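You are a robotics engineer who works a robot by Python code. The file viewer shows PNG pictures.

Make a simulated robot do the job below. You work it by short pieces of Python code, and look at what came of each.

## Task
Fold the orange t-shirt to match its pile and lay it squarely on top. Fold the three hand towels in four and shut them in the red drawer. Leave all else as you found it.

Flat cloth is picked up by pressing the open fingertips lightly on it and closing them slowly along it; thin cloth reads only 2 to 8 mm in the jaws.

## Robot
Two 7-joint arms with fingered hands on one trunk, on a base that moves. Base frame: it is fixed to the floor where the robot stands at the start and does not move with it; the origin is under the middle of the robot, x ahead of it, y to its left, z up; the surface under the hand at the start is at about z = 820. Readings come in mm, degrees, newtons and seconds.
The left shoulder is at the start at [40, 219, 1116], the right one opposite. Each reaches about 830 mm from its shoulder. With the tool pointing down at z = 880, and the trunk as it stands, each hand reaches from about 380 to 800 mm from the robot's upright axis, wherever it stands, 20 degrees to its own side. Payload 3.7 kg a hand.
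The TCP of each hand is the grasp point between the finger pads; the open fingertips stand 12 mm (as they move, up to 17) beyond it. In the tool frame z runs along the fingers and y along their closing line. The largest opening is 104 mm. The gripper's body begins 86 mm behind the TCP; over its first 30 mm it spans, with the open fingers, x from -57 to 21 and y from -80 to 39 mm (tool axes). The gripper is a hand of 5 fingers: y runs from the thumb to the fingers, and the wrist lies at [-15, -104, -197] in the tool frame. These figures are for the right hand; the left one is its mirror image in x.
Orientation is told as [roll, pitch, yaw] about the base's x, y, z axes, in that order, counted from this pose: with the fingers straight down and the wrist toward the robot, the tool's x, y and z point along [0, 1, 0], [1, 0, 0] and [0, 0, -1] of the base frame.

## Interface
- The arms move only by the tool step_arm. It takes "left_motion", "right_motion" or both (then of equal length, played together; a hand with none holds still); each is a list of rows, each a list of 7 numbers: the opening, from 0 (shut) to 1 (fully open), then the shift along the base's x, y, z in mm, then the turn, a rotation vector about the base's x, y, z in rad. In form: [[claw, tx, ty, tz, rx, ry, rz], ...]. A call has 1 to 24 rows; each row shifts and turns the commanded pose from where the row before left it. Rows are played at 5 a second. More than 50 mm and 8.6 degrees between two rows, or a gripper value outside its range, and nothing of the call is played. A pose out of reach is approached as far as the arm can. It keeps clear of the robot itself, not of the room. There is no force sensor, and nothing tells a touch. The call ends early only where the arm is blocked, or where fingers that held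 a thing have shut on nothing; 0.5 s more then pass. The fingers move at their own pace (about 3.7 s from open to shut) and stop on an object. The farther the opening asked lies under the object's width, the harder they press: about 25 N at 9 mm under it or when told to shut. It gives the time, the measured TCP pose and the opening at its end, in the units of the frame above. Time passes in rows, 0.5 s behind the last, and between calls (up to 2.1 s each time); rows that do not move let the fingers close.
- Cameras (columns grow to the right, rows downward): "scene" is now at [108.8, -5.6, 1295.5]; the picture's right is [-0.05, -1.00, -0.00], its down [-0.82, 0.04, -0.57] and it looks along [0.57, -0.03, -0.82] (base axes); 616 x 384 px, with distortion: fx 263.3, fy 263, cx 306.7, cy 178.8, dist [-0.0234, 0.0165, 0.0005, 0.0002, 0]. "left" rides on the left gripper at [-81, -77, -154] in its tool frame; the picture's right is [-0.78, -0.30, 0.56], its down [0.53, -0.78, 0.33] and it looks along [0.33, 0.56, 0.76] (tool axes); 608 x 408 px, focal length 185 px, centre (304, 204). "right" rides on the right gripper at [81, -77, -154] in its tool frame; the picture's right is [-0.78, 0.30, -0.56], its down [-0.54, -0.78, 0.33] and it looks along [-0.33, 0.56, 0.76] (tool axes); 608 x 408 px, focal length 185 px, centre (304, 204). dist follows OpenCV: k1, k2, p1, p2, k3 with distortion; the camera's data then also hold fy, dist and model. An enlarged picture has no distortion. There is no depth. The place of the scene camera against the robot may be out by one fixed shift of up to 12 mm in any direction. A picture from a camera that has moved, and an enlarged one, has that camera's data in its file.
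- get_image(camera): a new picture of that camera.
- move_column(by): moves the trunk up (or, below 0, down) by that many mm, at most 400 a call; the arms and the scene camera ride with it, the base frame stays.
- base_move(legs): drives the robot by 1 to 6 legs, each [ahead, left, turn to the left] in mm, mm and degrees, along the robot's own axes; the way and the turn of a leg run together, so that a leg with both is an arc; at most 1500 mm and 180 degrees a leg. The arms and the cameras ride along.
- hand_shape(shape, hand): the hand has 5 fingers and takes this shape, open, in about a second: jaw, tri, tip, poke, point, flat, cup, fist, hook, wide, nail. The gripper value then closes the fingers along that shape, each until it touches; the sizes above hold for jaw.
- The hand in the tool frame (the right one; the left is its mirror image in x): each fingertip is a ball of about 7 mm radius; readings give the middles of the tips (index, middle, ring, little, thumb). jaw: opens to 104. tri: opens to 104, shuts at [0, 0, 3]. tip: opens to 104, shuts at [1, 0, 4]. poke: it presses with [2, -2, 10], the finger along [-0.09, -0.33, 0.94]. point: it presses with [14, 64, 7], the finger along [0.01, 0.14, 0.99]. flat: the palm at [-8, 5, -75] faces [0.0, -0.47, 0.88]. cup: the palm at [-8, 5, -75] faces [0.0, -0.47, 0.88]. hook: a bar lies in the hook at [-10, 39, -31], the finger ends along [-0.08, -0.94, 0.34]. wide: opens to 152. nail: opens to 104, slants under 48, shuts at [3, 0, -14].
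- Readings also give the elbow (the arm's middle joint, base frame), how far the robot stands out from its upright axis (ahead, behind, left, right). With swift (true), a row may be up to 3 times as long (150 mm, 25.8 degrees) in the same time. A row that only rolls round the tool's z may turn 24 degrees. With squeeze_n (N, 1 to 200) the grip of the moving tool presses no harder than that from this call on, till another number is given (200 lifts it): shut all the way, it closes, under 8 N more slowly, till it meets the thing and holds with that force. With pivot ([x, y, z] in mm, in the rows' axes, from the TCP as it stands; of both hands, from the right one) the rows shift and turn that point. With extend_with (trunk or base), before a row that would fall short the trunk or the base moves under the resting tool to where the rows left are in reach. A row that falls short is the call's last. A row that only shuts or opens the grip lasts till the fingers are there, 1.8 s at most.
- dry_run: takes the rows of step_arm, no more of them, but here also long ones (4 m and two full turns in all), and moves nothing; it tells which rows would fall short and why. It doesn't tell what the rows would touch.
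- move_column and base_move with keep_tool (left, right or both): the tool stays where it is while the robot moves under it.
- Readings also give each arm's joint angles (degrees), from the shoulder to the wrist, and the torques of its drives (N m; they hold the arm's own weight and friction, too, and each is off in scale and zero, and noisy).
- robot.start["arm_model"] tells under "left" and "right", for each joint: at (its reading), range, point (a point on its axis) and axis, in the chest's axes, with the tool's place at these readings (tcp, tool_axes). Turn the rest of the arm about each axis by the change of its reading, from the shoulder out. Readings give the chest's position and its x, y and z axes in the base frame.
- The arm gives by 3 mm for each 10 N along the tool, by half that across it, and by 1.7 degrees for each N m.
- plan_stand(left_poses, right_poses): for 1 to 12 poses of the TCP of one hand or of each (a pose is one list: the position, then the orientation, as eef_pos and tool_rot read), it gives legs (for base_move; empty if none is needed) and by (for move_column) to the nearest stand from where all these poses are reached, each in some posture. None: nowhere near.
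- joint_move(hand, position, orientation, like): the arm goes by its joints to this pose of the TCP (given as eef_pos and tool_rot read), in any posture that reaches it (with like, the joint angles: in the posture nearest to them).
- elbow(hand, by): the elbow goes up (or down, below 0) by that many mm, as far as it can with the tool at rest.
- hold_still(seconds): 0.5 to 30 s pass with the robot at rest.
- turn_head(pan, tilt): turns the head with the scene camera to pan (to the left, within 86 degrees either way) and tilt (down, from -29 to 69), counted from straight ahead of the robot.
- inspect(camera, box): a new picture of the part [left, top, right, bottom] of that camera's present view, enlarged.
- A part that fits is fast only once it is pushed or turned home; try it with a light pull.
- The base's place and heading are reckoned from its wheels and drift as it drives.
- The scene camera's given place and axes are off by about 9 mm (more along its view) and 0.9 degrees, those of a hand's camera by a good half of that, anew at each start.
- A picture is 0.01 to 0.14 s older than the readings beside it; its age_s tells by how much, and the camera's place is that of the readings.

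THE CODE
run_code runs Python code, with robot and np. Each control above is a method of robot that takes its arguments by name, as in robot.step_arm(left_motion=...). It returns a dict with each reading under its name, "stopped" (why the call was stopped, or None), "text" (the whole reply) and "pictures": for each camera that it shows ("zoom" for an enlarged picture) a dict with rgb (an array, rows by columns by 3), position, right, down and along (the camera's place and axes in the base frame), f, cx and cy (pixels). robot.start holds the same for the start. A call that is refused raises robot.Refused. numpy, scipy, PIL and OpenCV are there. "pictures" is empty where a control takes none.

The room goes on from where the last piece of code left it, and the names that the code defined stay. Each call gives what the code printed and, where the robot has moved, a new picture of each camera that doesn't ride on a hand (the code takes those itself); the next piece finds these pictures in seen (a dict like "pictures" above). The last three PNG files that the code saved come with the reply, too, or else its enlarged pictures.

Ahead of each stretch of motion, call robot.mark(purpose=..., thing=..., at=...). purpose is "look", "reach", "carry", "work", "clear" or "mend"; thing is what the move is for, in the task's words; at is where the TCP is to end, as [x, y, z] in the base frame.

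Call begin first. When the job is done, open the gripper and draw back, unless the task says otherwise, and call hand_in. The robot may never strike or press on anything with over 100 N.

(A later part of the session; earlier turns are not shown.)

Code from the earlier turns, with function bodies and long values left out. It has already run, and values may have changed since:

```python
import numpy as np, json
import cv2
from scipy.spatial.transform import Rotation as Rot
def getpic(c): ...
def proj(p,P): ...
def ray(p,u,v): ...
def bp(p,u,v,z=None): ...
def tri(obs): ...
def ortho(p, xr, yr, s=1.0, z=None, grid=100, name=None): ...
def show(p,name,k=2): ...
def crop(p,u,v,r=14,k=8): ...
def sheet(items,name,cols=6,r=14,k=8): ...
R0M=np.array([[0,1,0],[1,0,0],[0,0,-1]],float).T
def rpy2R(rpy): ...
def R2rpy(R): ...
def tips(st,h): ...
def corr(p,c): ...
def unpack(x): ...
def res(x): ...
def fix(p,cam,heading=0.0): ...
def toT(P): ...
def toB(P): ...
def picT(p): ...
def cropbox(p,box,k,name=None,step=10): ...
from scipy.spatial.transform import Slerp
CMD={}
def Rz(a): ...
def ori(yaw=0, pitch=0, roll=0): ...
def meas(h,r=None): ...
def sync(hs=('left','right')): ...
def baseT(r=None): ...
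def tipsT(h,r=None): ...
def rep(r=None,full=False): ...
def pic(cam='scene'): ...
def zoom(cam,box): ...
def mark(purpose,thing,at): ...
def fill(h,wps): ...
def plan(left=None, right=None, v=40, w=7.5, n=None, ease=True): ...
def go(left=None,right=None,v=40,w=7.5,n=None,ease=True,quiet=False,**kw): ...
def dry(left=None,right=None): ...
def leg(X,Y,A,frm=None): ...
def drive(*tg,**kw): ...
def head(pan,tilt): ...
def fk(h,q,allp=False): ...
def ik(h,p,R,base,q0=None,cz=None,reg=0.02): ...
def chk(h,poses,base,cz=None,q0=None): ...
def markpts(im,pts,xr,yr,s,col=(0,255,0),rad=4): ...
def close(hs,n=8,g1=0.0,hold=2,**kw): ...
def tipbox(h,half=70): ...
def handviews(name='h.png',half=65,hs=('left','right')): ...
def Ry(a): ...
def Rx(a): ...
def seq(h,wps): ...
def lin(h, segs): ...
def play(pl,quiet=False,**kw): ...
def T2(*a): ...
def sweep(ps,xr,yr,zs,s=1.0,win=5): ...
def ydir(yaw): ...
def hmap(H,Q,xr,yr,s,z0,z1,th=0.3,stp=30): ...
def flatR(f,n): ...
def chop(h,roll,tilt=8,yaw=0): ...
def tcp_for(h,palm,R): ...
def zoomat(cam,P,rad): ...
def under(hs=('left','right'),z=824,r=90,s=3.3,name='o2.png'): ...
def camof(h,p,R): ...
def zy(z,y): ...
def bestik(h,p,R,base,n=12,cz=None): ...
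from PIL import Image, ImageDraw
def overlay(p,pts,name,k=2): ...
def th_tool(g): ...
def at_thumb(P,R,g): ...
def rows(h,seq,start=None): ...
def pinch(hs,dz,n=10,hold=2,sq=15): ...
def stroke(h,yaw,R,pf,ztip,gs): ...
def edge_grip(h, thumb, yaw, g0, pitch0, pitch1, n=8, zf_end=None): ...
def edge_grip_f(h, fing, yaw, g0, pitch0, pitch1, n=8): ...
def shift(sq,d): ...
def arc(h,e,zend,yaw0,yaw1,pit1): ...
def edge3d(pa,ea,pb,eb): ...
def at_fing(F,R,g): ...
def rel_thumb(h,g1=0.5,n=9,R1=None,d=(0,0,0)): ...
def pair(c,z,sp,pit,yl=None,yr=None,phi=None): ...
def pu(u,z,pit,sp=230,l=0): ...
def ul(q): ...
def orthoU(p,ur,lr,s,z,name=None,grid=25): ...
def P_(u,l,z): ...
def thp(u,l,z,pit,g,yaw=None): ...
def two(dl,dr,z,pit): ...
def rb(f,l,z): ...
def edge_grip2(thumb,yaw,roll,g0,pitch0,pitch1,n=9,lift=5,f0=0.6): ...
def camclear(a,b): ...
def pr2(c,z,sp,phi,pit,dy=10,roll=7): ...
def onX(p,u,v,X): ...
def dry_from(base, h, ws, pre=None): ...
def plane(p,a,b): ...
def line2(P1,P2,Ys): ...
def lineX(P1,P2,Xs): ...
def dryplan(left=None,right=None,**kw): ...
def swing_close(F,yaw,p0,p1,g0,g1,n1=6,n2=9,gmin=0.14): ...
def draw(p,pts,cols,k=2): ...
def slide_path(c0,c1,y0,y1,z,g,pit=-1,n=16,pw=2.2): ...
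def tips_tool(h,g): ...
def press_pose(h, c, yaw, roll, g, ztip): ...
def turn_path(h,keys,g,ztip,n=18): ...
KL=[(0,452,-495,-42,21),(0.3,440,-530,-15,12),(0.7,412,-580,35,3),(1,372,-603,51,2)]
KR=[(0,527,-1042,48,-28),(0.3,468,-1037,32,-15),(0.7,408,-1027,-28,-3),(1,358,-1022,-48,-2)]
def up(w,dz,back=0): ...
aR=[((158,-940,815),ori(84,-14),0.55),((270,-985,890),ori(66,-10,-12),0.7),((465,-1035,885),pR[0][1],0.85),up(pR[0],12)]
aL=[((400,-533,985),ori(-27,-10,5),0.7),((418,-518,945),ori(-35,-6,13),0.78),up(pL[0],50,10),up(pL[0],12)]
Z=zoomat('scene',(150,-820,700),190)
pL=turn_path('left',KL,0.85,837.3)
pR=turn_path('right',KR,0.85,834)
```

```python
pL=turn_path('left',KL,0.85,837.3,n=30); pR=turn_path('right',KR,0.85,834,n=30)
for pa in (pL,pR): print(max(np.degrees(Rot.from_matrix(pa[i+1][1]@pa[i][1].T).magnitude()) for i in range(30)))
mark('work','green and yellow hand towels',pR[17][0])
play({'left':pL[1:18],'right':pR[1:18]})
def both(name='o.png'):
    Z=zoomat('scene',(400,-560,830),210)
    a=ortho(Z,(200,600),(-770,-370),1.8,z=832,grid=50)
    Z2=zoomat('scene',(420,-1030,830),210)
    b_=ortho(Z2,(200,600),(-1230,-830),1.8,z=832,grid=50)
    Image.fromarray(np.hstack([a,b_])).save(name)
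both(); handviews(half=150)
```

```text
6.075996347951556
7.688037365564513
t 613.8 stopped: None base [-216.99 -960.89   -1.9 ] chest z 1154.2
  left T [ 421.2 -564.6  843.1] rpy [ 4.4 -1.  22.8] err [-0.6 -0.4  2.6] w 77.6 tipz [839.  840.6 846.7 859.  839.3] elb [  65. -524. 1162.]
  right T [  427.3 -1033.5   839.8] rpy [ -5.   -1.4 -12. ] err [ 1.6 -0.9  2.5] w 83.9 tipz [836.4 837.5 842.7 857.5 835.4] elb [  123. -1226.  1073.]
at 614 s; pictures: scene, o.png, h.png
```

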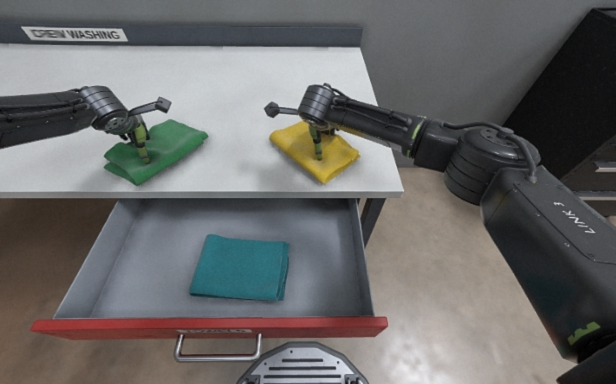

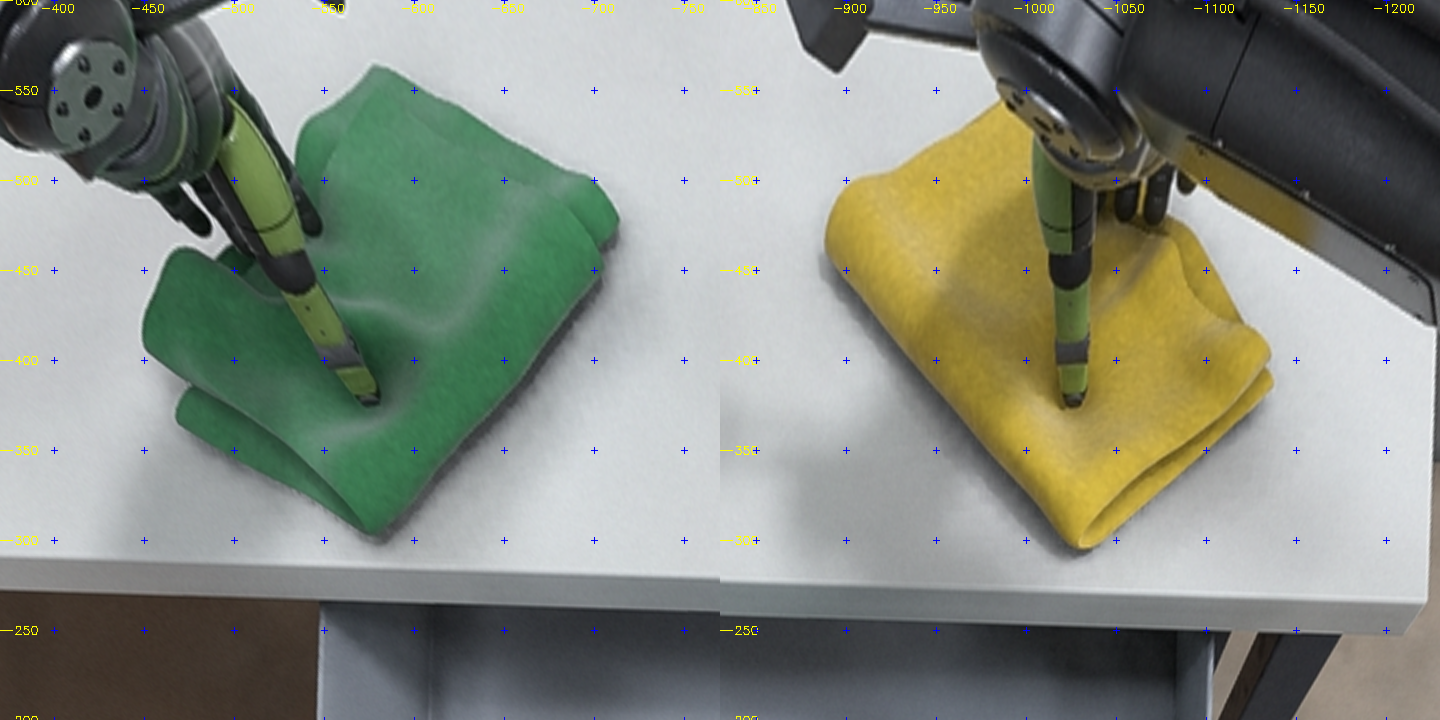

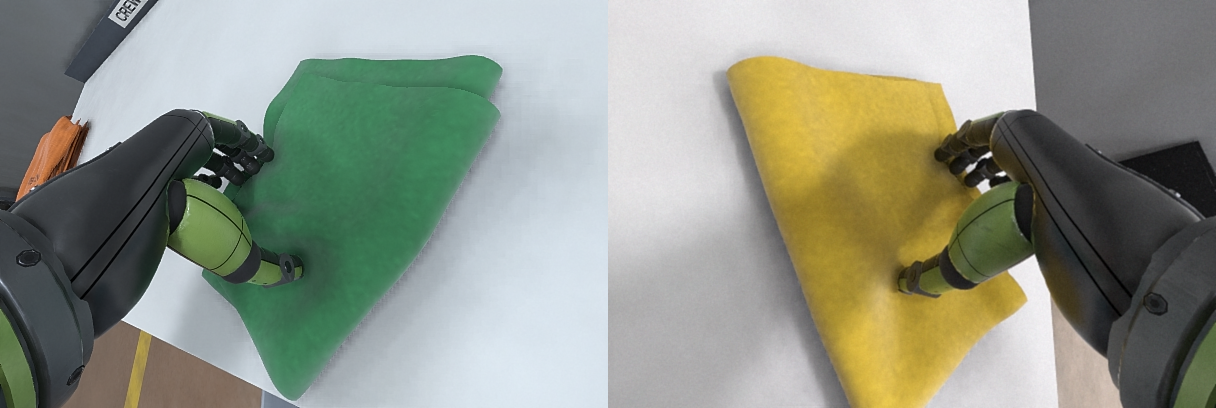

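```python
def cur_key(h):
    p,R,g=CMD[h]; W=tips_tool(h,g)@R.T+p; m=(W[0]+W[4])/2
    e=Rot.from_matrix(R@R0M.T).as_euler('xyz',degrees=True); return (0,m[0],m[1],e[2],e[0])
kl=cur_key('left'); kr=cur_key('right'); print(kl,kr)
KL2=[kl,(0.6,392,-594,57,2),(1,348,-604,62,2)]
KR2=[kr,(0.6,385,-1030,-50,-2),(1,333,-1028,-57,-2)]
pL2=turn_path('left',KL2,0.85,837.6,n=16); pR2=turn_path('right',KR2,0.85,834.2,n=16)
for pa in (pL2,pR2): print(max(np.degrees(Rot.from_matrix(pa[i+1][1]@pa[i][1].T).magnitude()) for i in range(16)))
if dryplan(left=pL2[2::2],right=pR2[2::2]):
    mark('work','green and yellow hand towels',pR2[-1][0])
    play({'left':pL2[1:],'right':pR2[1:]})
both(); handviews(half=150)
```

```text
(0, np.float64(422.022988878806), np.float64(-567.0877709308113), np.float64(22.89169270594815), np.float64(4.560408851777993)) (0, np.float64(425.51477635158864), np.float64(-1029.7457827082155), np.float64(-12.16343781382553), np.float64(-4.951014772749241))
4.5522544895244135
4.965176890669149
8 rows: every row is in reach
t 617.5 stopped: None base [-216.99 -960.89   -1.9 ] chest z 1154.2
  left T [ 344.9 -603.2  843.6] rpy [ 1.6 -0.9 61.7] err [-1.  -1.3  2.9] w 68.3 tipz [841.7 840.4 845.1 857.2 840.1] elb [  73. -533. 1167.]
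  right T [  333.  -1030.4   840. ] rpy [ -1.8  -0.8 -57. ] err [ 2.  -0.1  2.7] w 83.8 tipz [836.5 836.6 841.  854.8 837.1] elb [  118. -1200.  1050.]
at 618 s; pictures: scene, o.png, h.png
```

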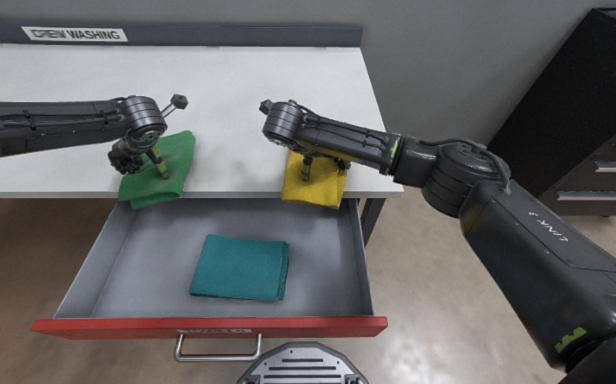

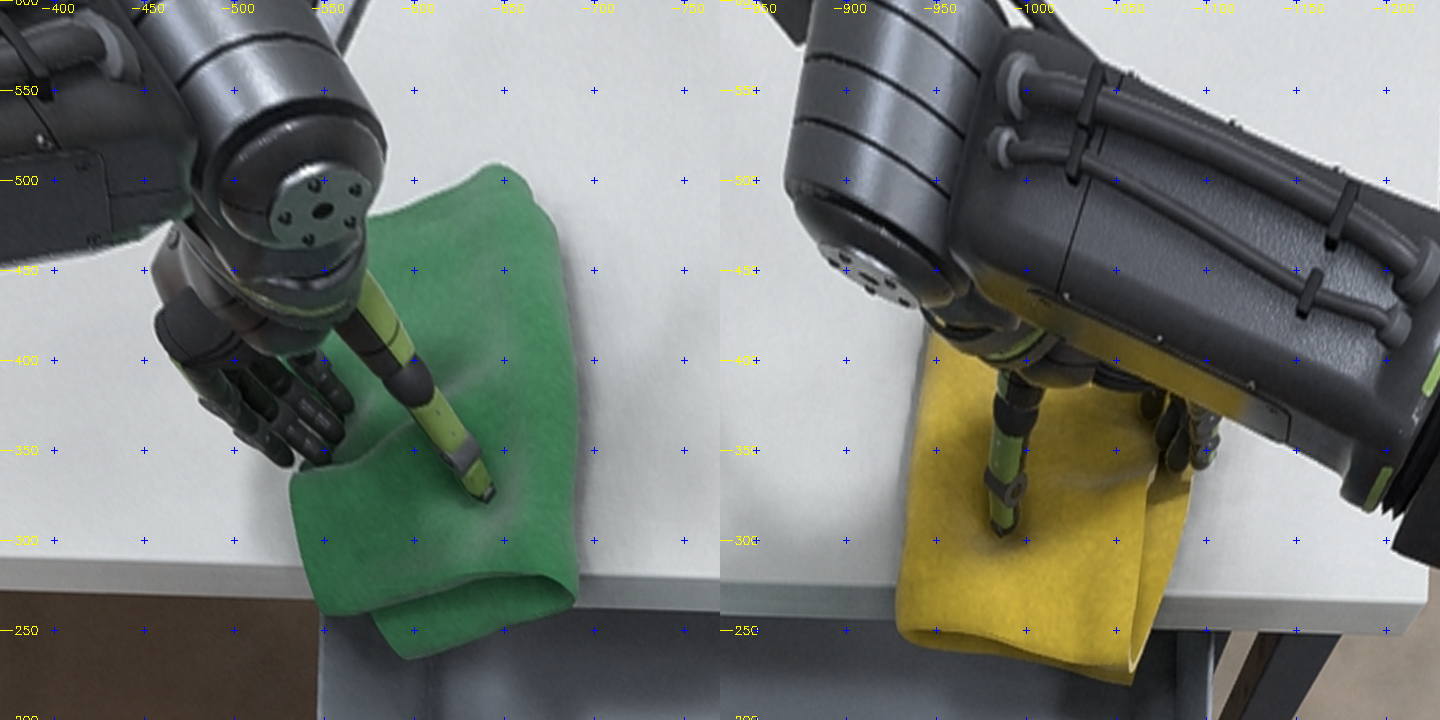

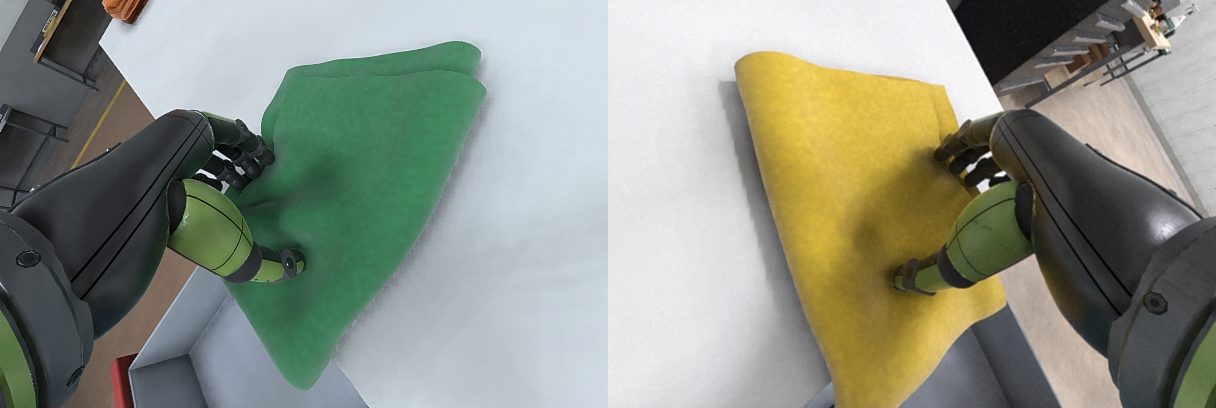

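```python
wl=[up(CMD['left'],24),((318,-610,885),ori(25,-3),0.65),((292,-614,880),ori(-2,-5),0.55)]
wr=[up(CMD['right'],24),((300,-1022,885),ori(-26,-3),0.65),((272,-1016,878),ori(-2,-5),0.55)]
wl[0]=(wl[0][0],wl[0][1],0.8); wr[0]=(wr[0][0],wr[0][1],0.82)
mark('reach','green and yellow hand towels',wr[-1][0])
go(left=wl,right=wr,v=30)
both(); handviews(half=150)
```

```text
t 620.2 stopped: None base [-216.99 -960.89   -1.9 ] chest z 1155.3
  left T [ 290.8 -615.   880.8] rpy [-0.1 -5.1 -2.1] err [-1.2 -1.   0.8] w 57.6 tipz [879.7 879.5 883.4 896.6 874.6] elb [ -63. -442. 1167.]
  right T [  272.2 -1017.1   877.3] rpy [-0.2 -5.1 -2.1] err [ 0.2 -1.1 -0.7] w 57.7 tipz [876.3 876.8 879.8 893.4 871.1] elb [   99. -1317.  1090.]
at 620 s; pictures: scene, o.png, h.png
```

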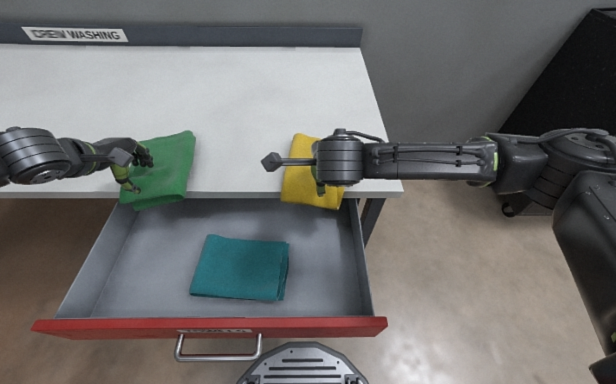

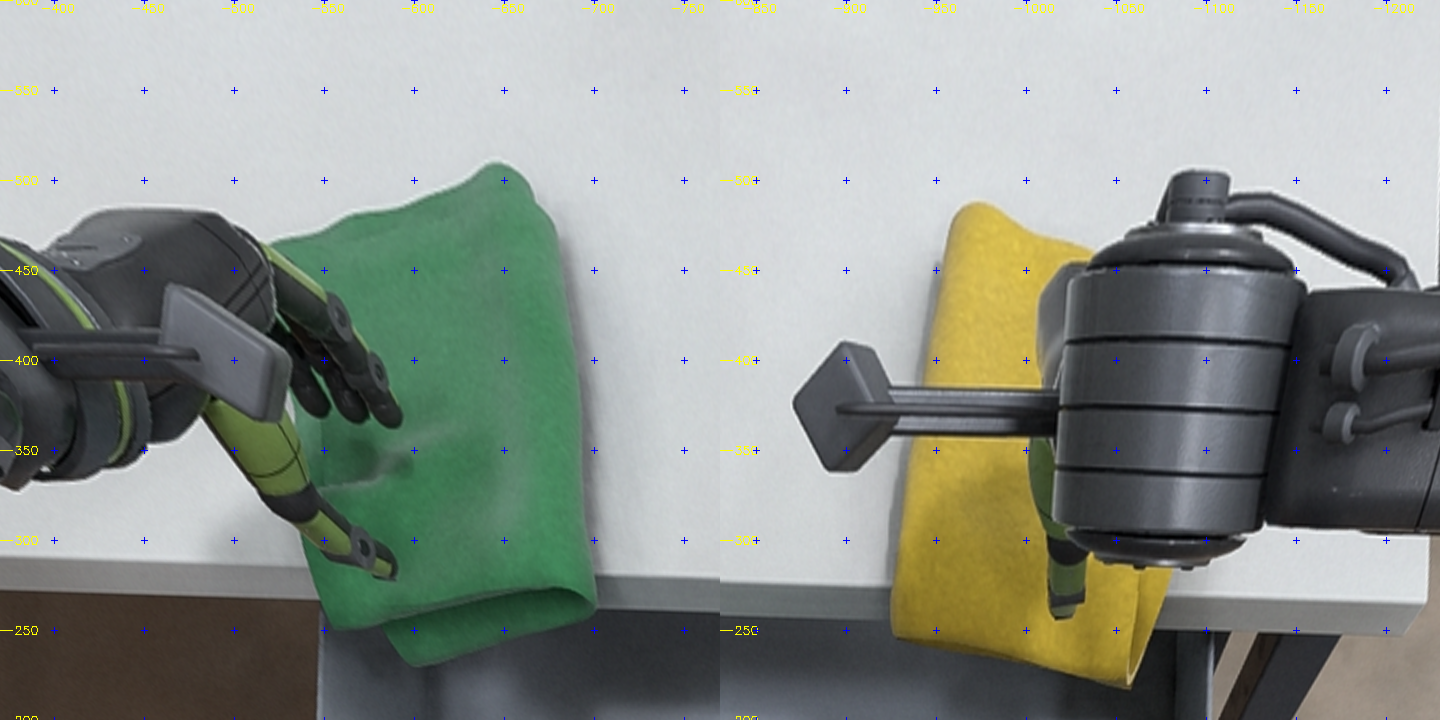

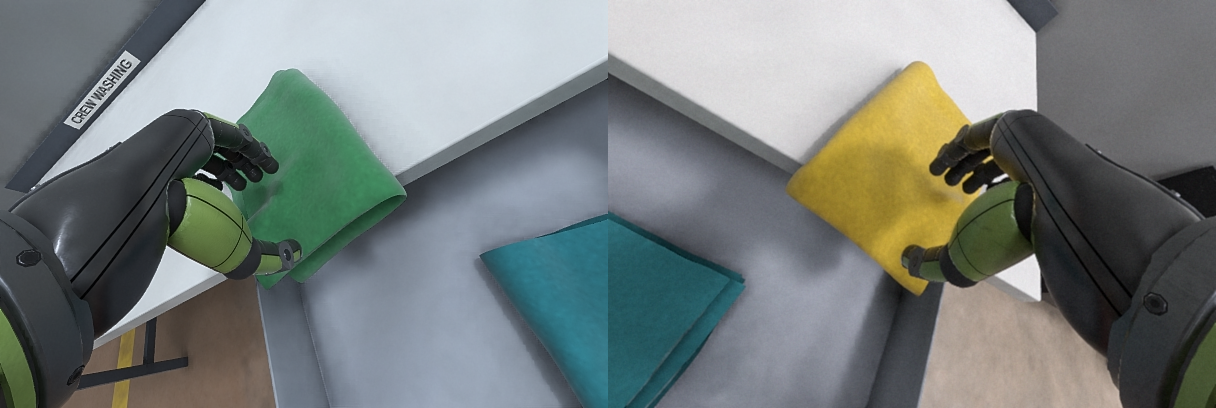

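```python
ims=[]
for h,yr in (('left',(-740,-480)),('right',(-1140,-880))):
    Zc=zoom(h,tipbox(h,130)); xr=(190,450)
    ims.append(markpts(ortho(Zc,xr,yr,2.7,z=826,grid=25),tipsT(h),xr,yr,2.7,col=(255,0,255),rad=int(7*2.7)))
Image.fromarray(np.hstack(ims)).save('o2.png')
Z=zoomat('scene',(300,-610,830),110); show(Z,'z1.png',2)
Z2=zoomat('scene',(280,-1010,830),110); show(Z2,'z2.png',2)
```

```text
at 620 s; pictures: o2.png, z1.png, z2.png
```

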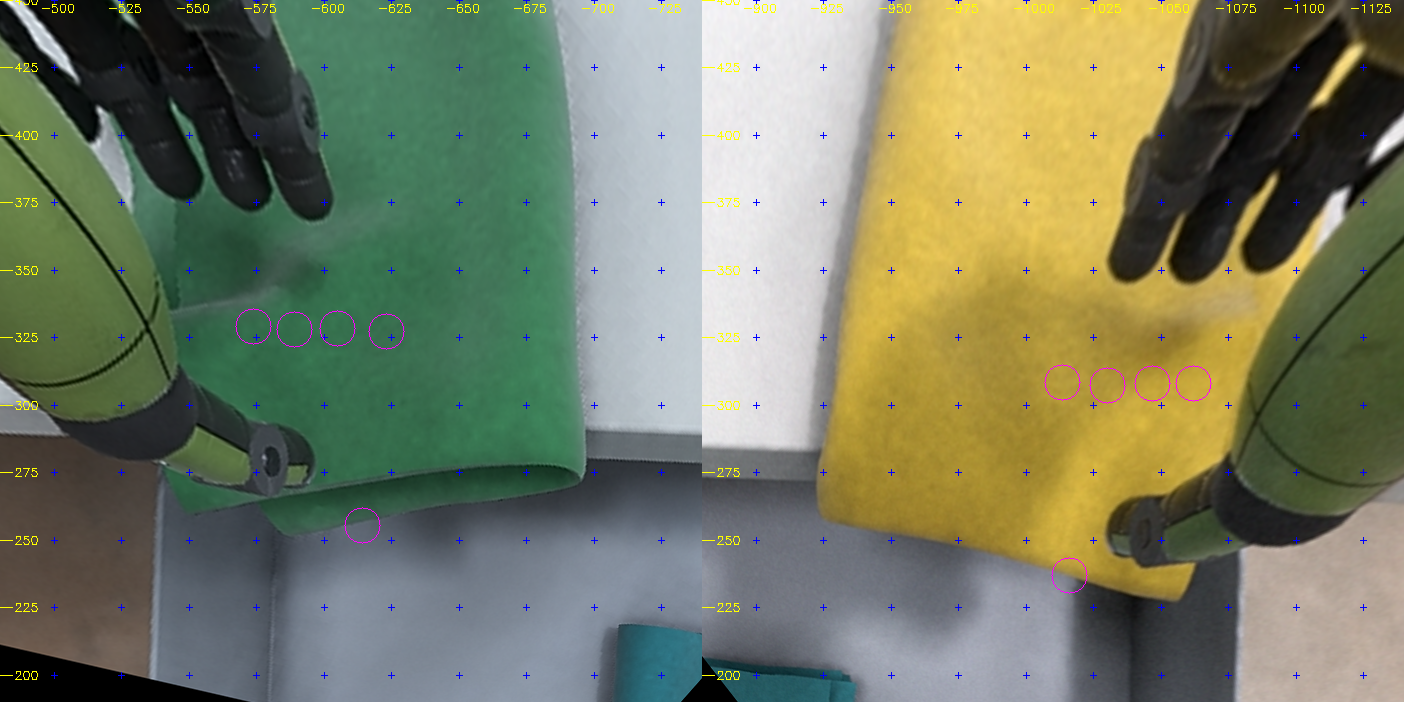

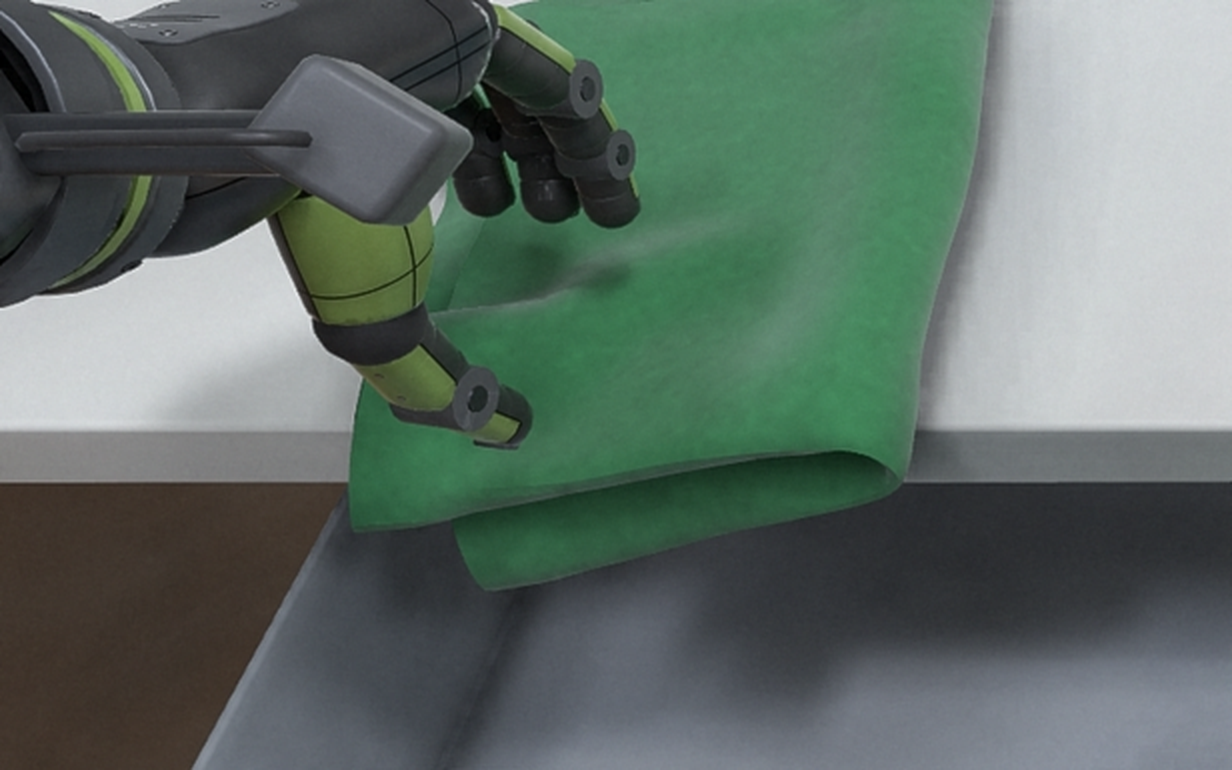

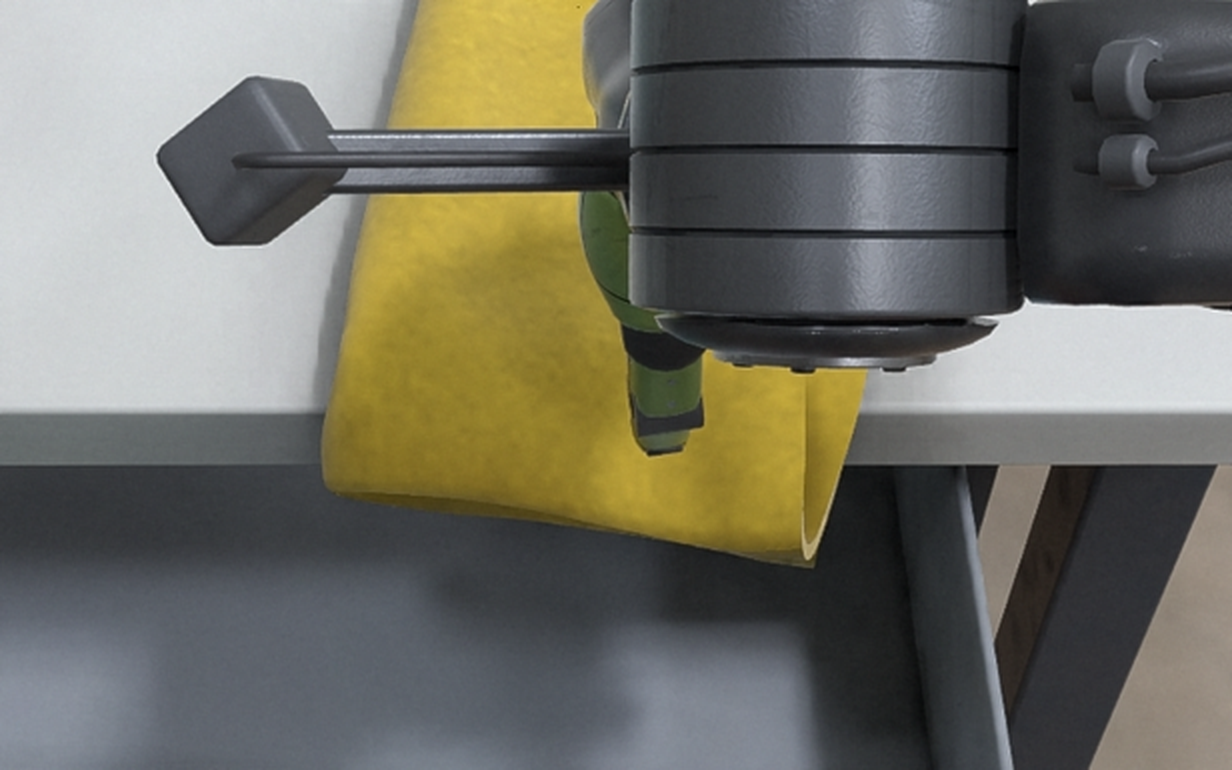

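```python
FL0=np.array([319,-621,838.8]); FL=np.array([300.5,-621,838.8]); yl=2
FR0=np.array([296,-1004,835.6]); FR=np.array([292.5,-1004,835.6]); yr_=-7
g0=0.6
RL=ori(yl,-4); RR=ori(yr_,-4)
sl_=lin('left',[(at_fing(FL0+[0,0,14],RL,g0),RL,g0,2),(at_fing(FL0,RL,g0),RL,g0,2),(at_fing(FL,RL,g0),RL,g0,3)])
sr_=lin('right',[(at_fing(FR0+[0,0,14],RR,g0),RR,g0,3),(at_fing(FR0,RR,g0),RR,g0,3),(at_fing(FR,RR,g0),RR,g0,1)])
cL=swing_close(FL,yl,-4,-46,g0,0.66,n1=6,n2=12); cR=swing_close(FR,yr_,-4,-46,g0,0.66,n1=6,n2=12)
r=robot.dry_run(left_motion=rows('left',sl_+cL[:6]+cL[8::4]),right_motion=rows('right',sr_+cR[:6]+cR[8::4])); print(r['text'][:300])
if r['text'].startswith('every row'):
    mark('reach','green and yellow hand towels',cR[5][0])
    play({'left':sl_+cL[:6],'right':sr_+cR[:6]})
    handviews(half=90)
    Z=zoomat('scene',(280,-610,830),110); show(Z,'z1.png',2)
```

```text
every row is in reach
left fingertips at the last pose, as now bent (base frame): [[482.0, -509.0, 858.0], [477.0, -493.0, 859.0], [468.0, -479.0, 861.0], [456.0, -466.0, 870.0], [432.0, -520.0, 807.0]]
right fingertips at the last pose, as now bent (base frame): [[584.0, -869.0, 853.0], [587.0, -88
t 623.3 stopped: None base [-216.99 -960.89   -1.9 ] chest z 1154.0
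  left T [ 265.6 -622.5  813.1] rpy [ -0.3 -46.1   2.2] err [-2.6 -0.4  2. ] w 69.8 tipz [840.6 841.9 843.3 851.5 780.8] elb [ -55. -450. 1094.]
  right T [  260.  -1000.6   809.1] rpy [  0.  -46.2  -7. ] err [-0.5 -0.6  1.2] w 71.0 tipz [837.6 838.9 839.9 847.7 776.9] elb [   86. -1251.   998.]
at 623 s; pictures: scene, h.png, z1.png
```

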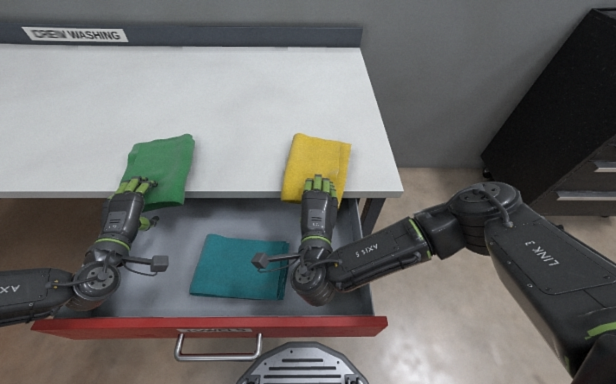

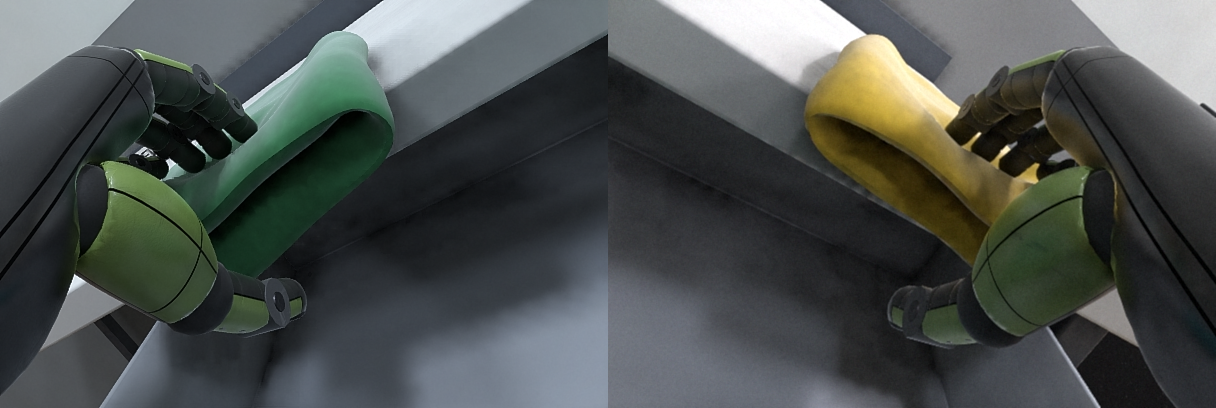

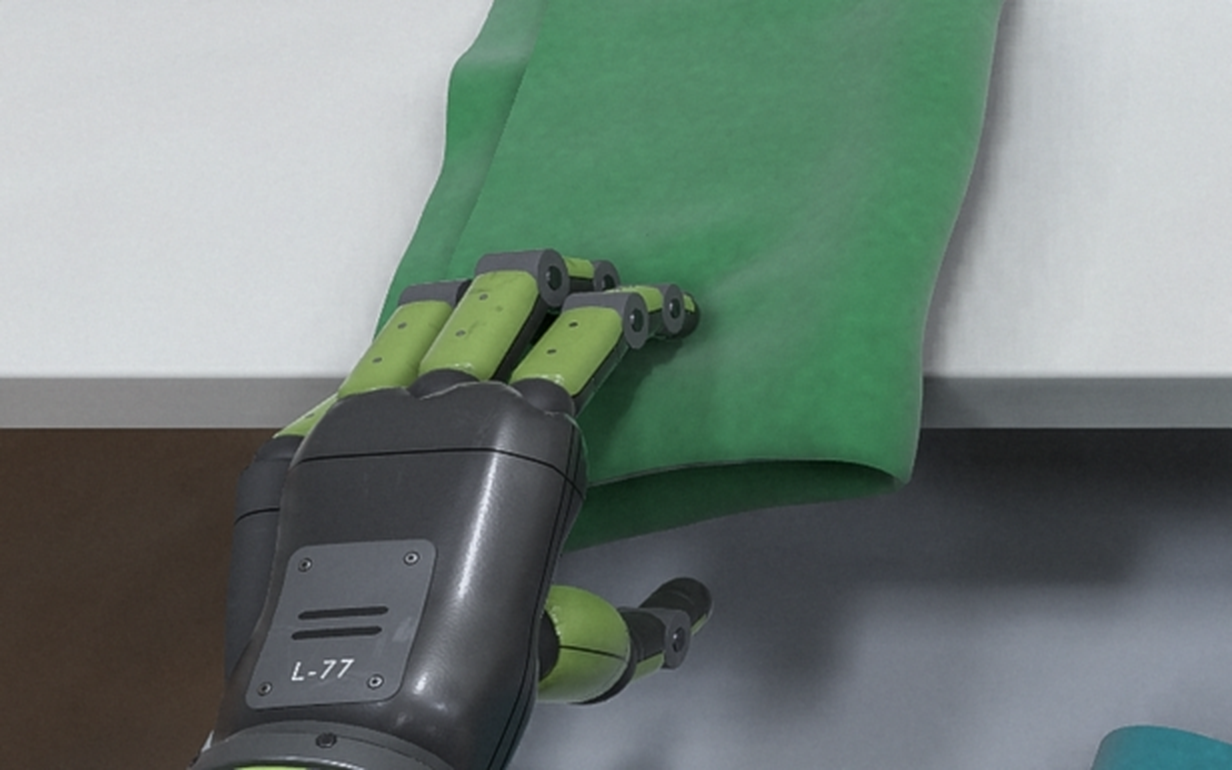

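```python
ims=[];ims2=[]
for h,c in (('left',cL),('right',cR)):
    Zc=zoom(h,tipbox(h,55)); pts=np.array([p_+R_@th_tool(max(g_,0.1)) for p_,R_,g_ in c[5:17]])
    uv,_=proj(Zc,pts); im=Zc['rgb'].copy()
    for u in uv: cv2.circle(im,(int(u[0]),int(u[1])),3,(255,0,255),-1)
    ims.append(im); print(pts[::3].round(0))
    Zs=zoomat('scene',pts[5],80); uv,_=proj(Zs,pts); im=Zs['rgb'].copy()
    for u in uv: cv2.circle(im,(int(u[0]),int(u[1])),3,(255,0,255),-1)
    ims2.append(im)
Image.fromarray(np.hstack(ims)).save('h.png'); Image.fromarray(np.hstack(ims2)).save('s.png')
```

```text
[[ 241. -623.  778.]
 [ 253. -623.  792.]
 [ 265. -622.  805.]
 [ 277. -622.  818.]]
[[  234.  -997.   775.]
 [  246.  -998.   788.]
 [  257. -1000.   802.]
 [  269. -1001.   815.]]
at 623 s; pictures: h.png, s.png
```

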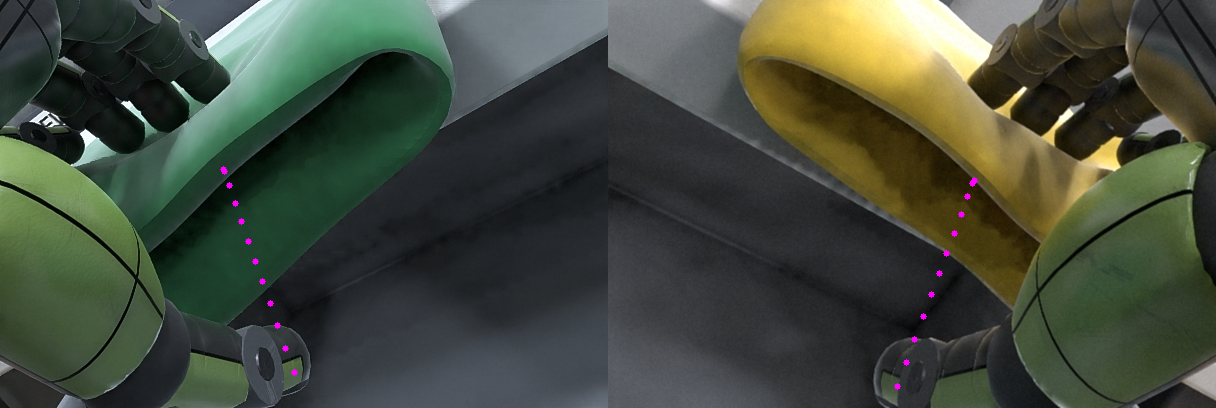

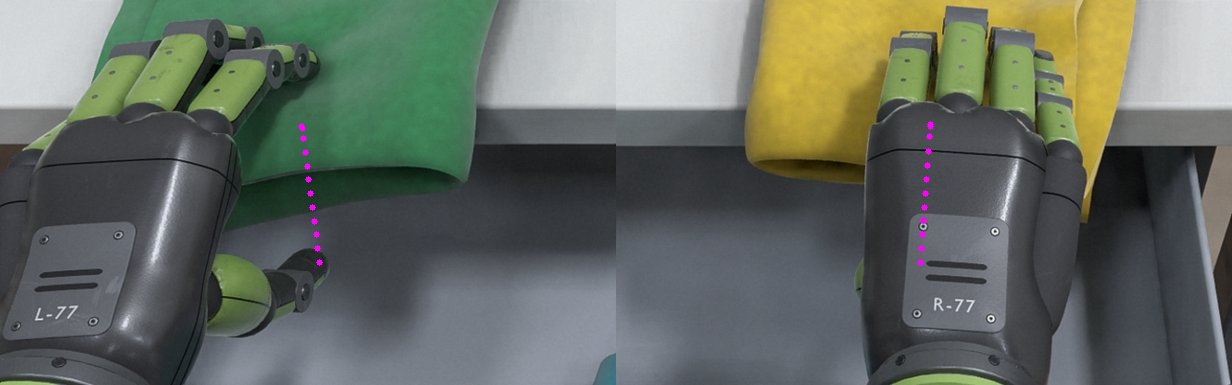

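```python
def scoop(h,F,yaw,xe,pit=-48,gtop=0.86,n1=5,n2=15):
    R=ori(yaw,pit); d=np.array([np.cos(np.radians(yaw)),np.sin(np.radians(yaw)),0]); out=[]
    cp,sp=np.cos(np.radians(-pit)),np.sin(np.radians(-pit))
    g0=CMD[h][2]; R0=CMD[h][1]; sl=Slerp([0,1],Rot.from_matrix([R0,R]))
    def fpos(g,z):
        r=16+104*max(g,0.1); tx=xe-12.5+3*np.clip((0.3-g)/0.2,0,1)
        a=(tx+r*cp-F[0]); return np.array([F[0]+a*d[0],F[1]+a*d[1],z])
    Fe=fpos(gtop,F[2]+12)
    for i in range(1,n1+1):
        f_=i/n1; g=g0+(gtop-g0)*min(1,f_*1.25); s=max(0,(i-1)/(n1-1))
        Fi=F+(Fe-F)*s; Fi[2]=F[2]+12*min(1,i/2*1.2); Ri=sl(f_).as_matrix()
        out.append((at_fing(Fi,Ri,g),Ri,g))
    for i in range(1,n2+1):
        g=gtop*(1-i/n2); z=F[2]+12-8*(i/n2)**1.5
        out.append((at_fing(fpos(g+0.02,z),R,max(g+0.02,0.11)),R,g))
    return out+[out[-1]]*2
kL=scoop('left',FL,yl,293); kR=scoop('right',FR,yr_,283)
for k in (kL,kR):
    print([tuple((p_+R_@th_tool(max(g_,0.1)))[[0,2]].round(0).astype(int).tolist()) for p_,R_,g_ in k[:20]])
    print([tuple((p_+R_@np.array([0,8+52*max(g_,0.1),4]))[[0,2]].round(0).astype(int).tolist()) for p_,R_,g_ in k[:20]])
r=robot.dry_run(left_motion=rows('left',kL),right_motion=rows('right',kR)); print(r['text'][:100])
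```

```text
[(238, 781), (248, 782), (257, 778), (267, 773), (280, 773), (281, 776), (281, 780), (281, 785), (281, 789), (281, 793), (281, 797), (281, 800), (281, 804), (281, 808), (281, 812), (282, 816), (282, 819), (283, 823), (283, 824), (283, 823)]
[(300, 846), (313, 851), (326, 851), (338, 851), (351, 851), (348, 850), (344, 850), (340, 849), (336, 849), (332, 848), (328, 848), (324, 847), (320, 847), (316, 846), (312, 846), (309, 845), (305, 844), (302, 844), (301, 843), (301, 842)]
[(231, 778), (240, 779), (249, 774), (258, 770), (270, 770), (271, 773), (271, 777), (271, 781), (271, 785), (271, 789), (271, 793), (271, 797), (271, 801), (271, 805), (271, 809), (272, 813), (273, 816), (273, 820), (273, 821), (273, 820)]
[(292, 843), (305, 848), (317, 848), (329, 848), (341, 848), (337, 847), (333, 846), (330, 846), (326, 846), (322, 845), (318, 845), (314, 844), (310, 844), (306, 843), (302, 842), (299, 842), (295, 841), (292, 840), (291, 840), (291, 839)]
every row is in reach
left fingertips at the last pose, as now bent (base frame): [[487.0, -507.0, 8
at 623 s; pictures: scene
```

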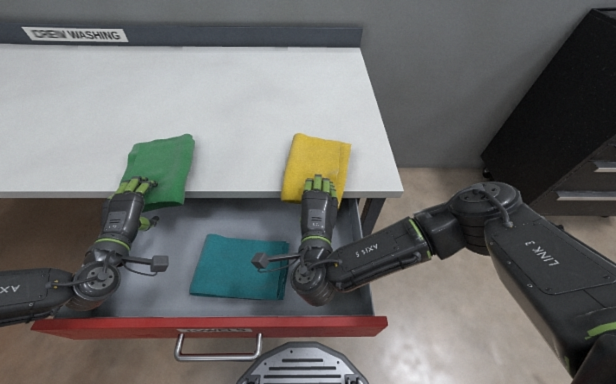

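```python
def scoop(h,F,yaw,xe,pit=-48,gtop=0.92,n1=6,n2=17,up_=17):
    R=ori(yaw,pit); d=np.array([np.cos(np.radians(yaw)),np.sin(np.radians(yaw)),0]); out=[]
    cp,sp=np.cos(np.radians(-pit)),np.sin(np.radians(-pit))
    g0=CMD[h][2]; R0=CMD[h][1]; sl=Slerp([0,1],Rot.from_matrix([R0,R]))
    def fpos(g,z):
        r=16+104*max(g,0.1); tx=xe-12.5+3*np.clip((0.3-g)/0.2,0,1)
        a=(tx+r*cp-F[0]); return np.array([F[0]+a*d[0],F[1]+a*d[1],z])
    Fe=fpos(gtop,F[2]+up_)
    for i in range(1,n1+1):
        f_=i/n1; g=g0+(gtop-g0)*min(1,f_*1.25); s=max(0,(i-1.5)/(n1-1.5))
        Fi=F+(Fe-F)*s; Fi[2]=F[2]+up_*min(1,i/3); Ri=sl(f_).as_matrix()
        out.append((at_fing(Fi,Ri,g),Ri,g))
    for i in range(1,n2+1):
        g=gtop*(1-i/n2); z=F[2]+up_-(up_-4)*(i/n2)**2
        out.append((at_fing(fpos(g+0.02,z),R,max(g+0.02,0.11)),R,g))
    return out+[out[-1]]
kL=scoop('left',FL,yl,293); kR=scoop('right',FR,yr_,283)
print([tuple((p_+R_@th_tool(max(g_,0.1)))[[0,2]].round(0).astype(int).tolist()) for p_,R_,g_ in kL])
mark('reach','green and yellow hand towels',kR[-1][0])
play({'left':kL,'right':kR},squeeze_n=12)
rep(full=True)
handviews(half=90)
Z=zoomat('scene',(330,-610,830),150); show(Z,'z1.png',2)
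Z=zoomat('scene',(330,-1010,830),150); show(Z,'z2.png',2)
```

```text
[(238, 780), (240, 781), (249, 782), (258, 777), (268, 774), (280, 773), (281, 777), (281, 781), (281, 785), (281, 788), (281, 792), (281, 796), (281, 799), (281, 803), (281, 806), (281, 810), (281, 813), (281, 816), (282, 819), (283, 822), (283, 825), (283, 825), (283, 823), (283, 823)]
t 628.7 stopped: None base [-216.99 -960.89   -1.9 ] chest z 1155.1
  left T [ 287.8 -622.3  837.5] rpy [ -0.1 -48.3   2. ] err [-1.2 -0.9  2.2] w 7.7 tipz [842.7 841.2 839.9 847.9 819.7] elb [ -53. -450. 1101.]
  right T [  279.4 -1003.    834.5] rpy [  0.1 -48.5  -7.1] err [ 0.3 -0.6  2.4] w 0.0 tipz [837.9 836.4 836.5 844.2 821.2] elb [   87. -1260.  1006.]
t 628.7 stopped: None base [-216.99 -960.89   -1.9 ] chest z 1155.1
  left T [ 287.8 -622.3  837.5] rpy [ -0.1 -48.3   2. ] err [-1.2 -0.9  2.2] w 7.7 tipz [842.7 841.2 839.9 847.9 819.7] elb [ -53. -450. 1101.]
    q [66.7, 71.7, -120.2, 111.7, -52.2, -65.1, 136.0] tq [7.1, 3.7, 3.01, 0.71, -0.29, -0.14, 0.07] tips [[-6.3, 10.9, 4.4], [11.7, 9.2, 4.8], [27.8, 4.1, 1.0], [42.6, 3.6, -11.7], [-0.3, -20.3, 3.9]]
  right T [  279.4 -1003.    834.5] rpy [  0.1 -48.5  -7.1] err [ 0.3 -0.6  2.4] w 0.0 tipz [837.9 836.4 836.5 844.2 821.2] elb [   87. -1260.  1006.]
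    q [62.7, 16.1, -114.9, 104.1, -25.7, -103.2, 113.5] tq [10.32, -0.88, 2.56, 2.59, 0.34, 0.06, -0.01] tips [[6.6, 9.6, 5.8], [-11.4, 7.8, 5.9], [-27.7, 4.6, 2.1], [-42.9, 1.9, -12.5], [-0.3, -14.2, 4.0]]
at 629 s; pictures: scene, h.png, z1.png, z2.png
```

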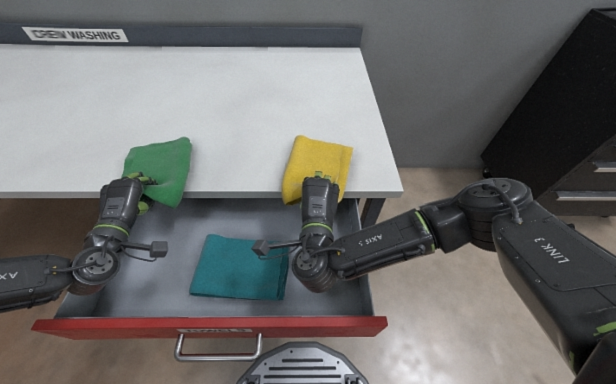

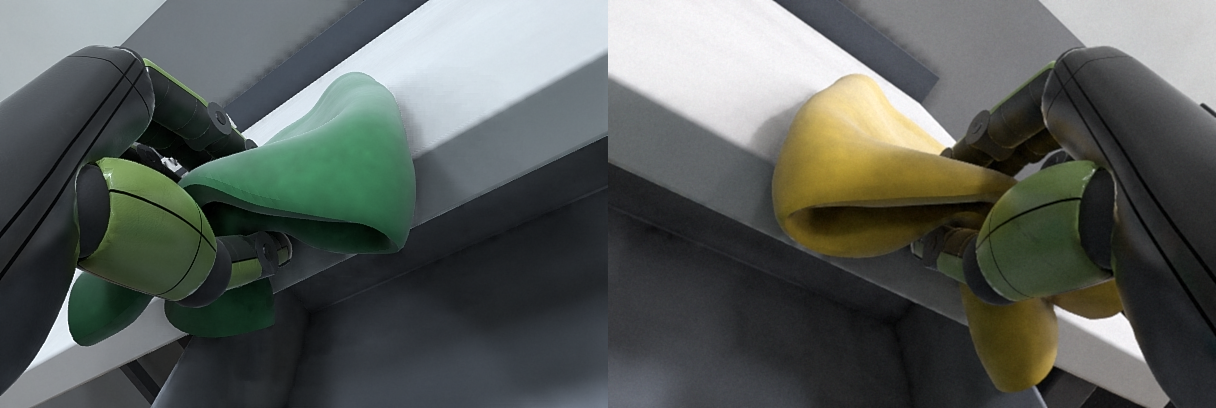

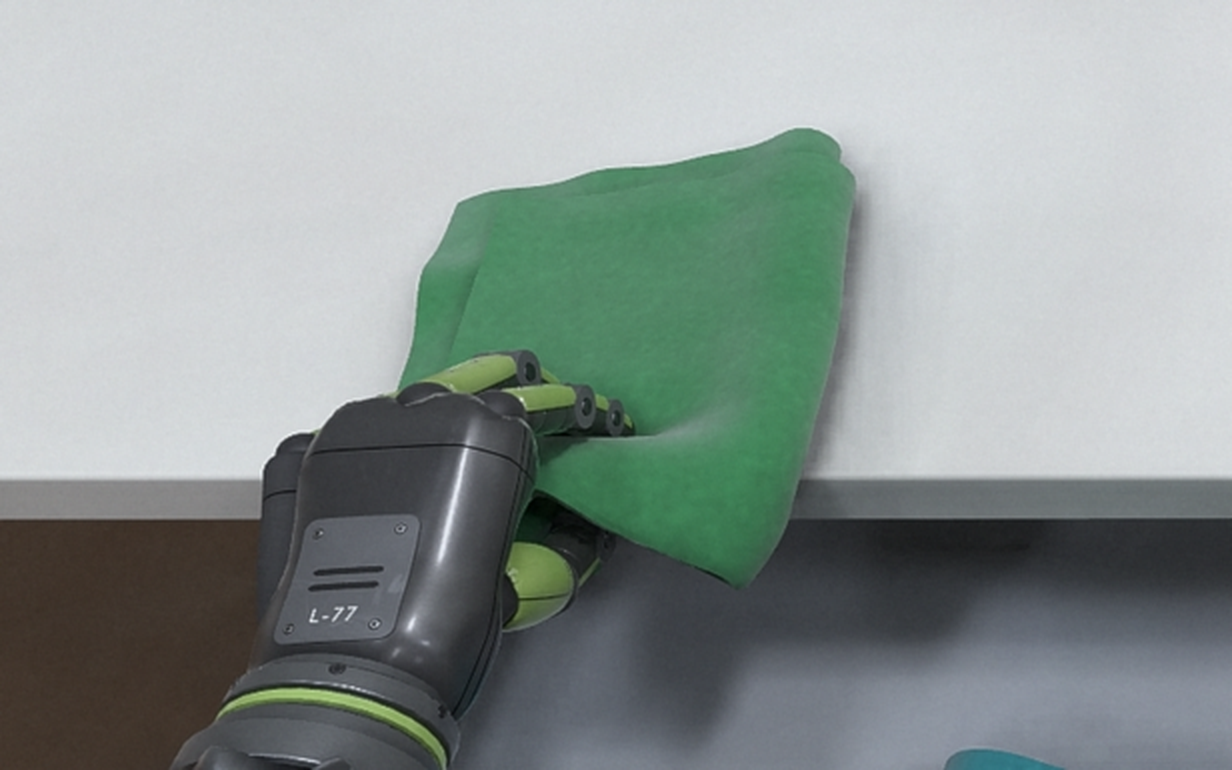

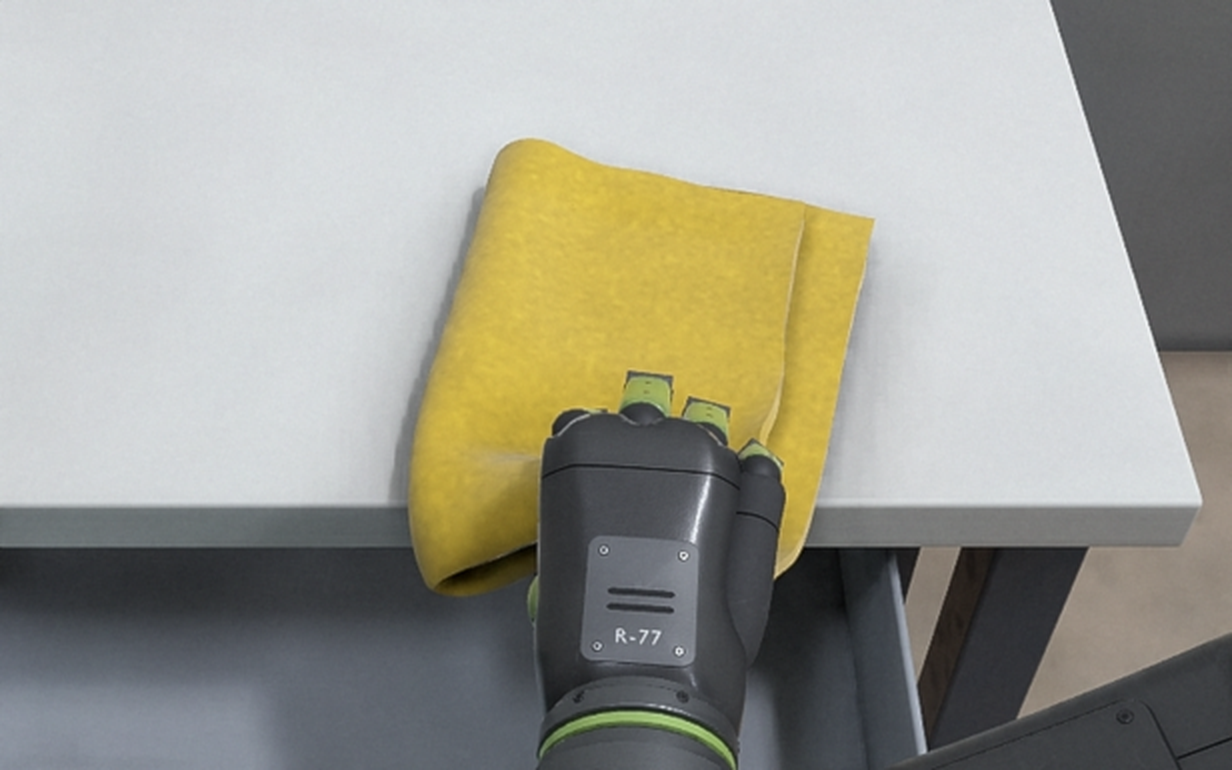

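```python
wl=[((262,-620,846),ori(0,-42),0),((205,-616,818),ori(-2,-30),0),((165,-613,762),ori(-3,-15),0),((135,-611,730),ori(-3,-6),0),((116,-610,721),ori(-3,0),0)]
wr=[((252,-1003,843),ori(-4,-42),0),((196,-1004,815),ori(0,-30),0),((156,-1005,759),ori(2,-15),0),((126,-1005,728),ori(2,-6),0),((106,-1005,719),ori(1,0),0)]
ok=dryplan(left=wl,right=wr,v=22)
if ok:
    mark('carry','green and yellow hand towels',wr[-1][0])
    go(left=wl[:1]+[((235,-618,838),ori(-1,-37),0)],right=wr[:1]+[((226,-1003,835),ori(-2,-37),0)],v=14,quiet=True)
    rep(full=True); handviews(half=110)
    p=pic('right'); show(p,'r.png',2)
```

```text
12 rows: every row is in reach
t 630.8 stopped: None base [-216.99 -960.89   -1.9 ] chest z 1154.4
  left T [ 233.6 -618.2  838.3] rpy [ -0.1 -37.1  -1.2] err [-1.4 -0.2  0.3] w 4.1 tipz [839.1 838.4 839.3 848.9 824.5] elb [-111. -430. 1127.]
    q [69.5, 83.8, -120.2, 122.8, -46.4, -51.6, 127.4] tq [6.68, 3.44, 4.72, 1.6, -0.73, -0.7, 0.06] tips [[-6.1, 8.1, 5.1], [11.7, 6.6, 4.9], [28.4, 1.7, 0.0], [42.2, 1.4, -12.3], [-0.8, -18.7, 3.2]]
  right T [  226.  -1003.1   834.4] rpy [ -0.  -37.2  -2. ] err [ 0.  -0.1 -0.6] w 0.0 tipz [835.3 833.9 835.3 845.5 822.7] elb [   83. -1287.  1014.]
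    q [63.8, 21.2, -113.7, 118.6, -18.5, -102.4, 109.2] tq [12.3, -0.33, 4.24, 3.02, -0.98, -0.46, 0.06] tips [[6.9, 8.4, 5.2], [-11.2, 6.6, 5.7], [-27.0, 1.6, 0.1], [-42.9, 1.9, -12.5], [1.3, -14.1, 4.0]]
at 631 s; pictures: scene, h.png, r.png
```

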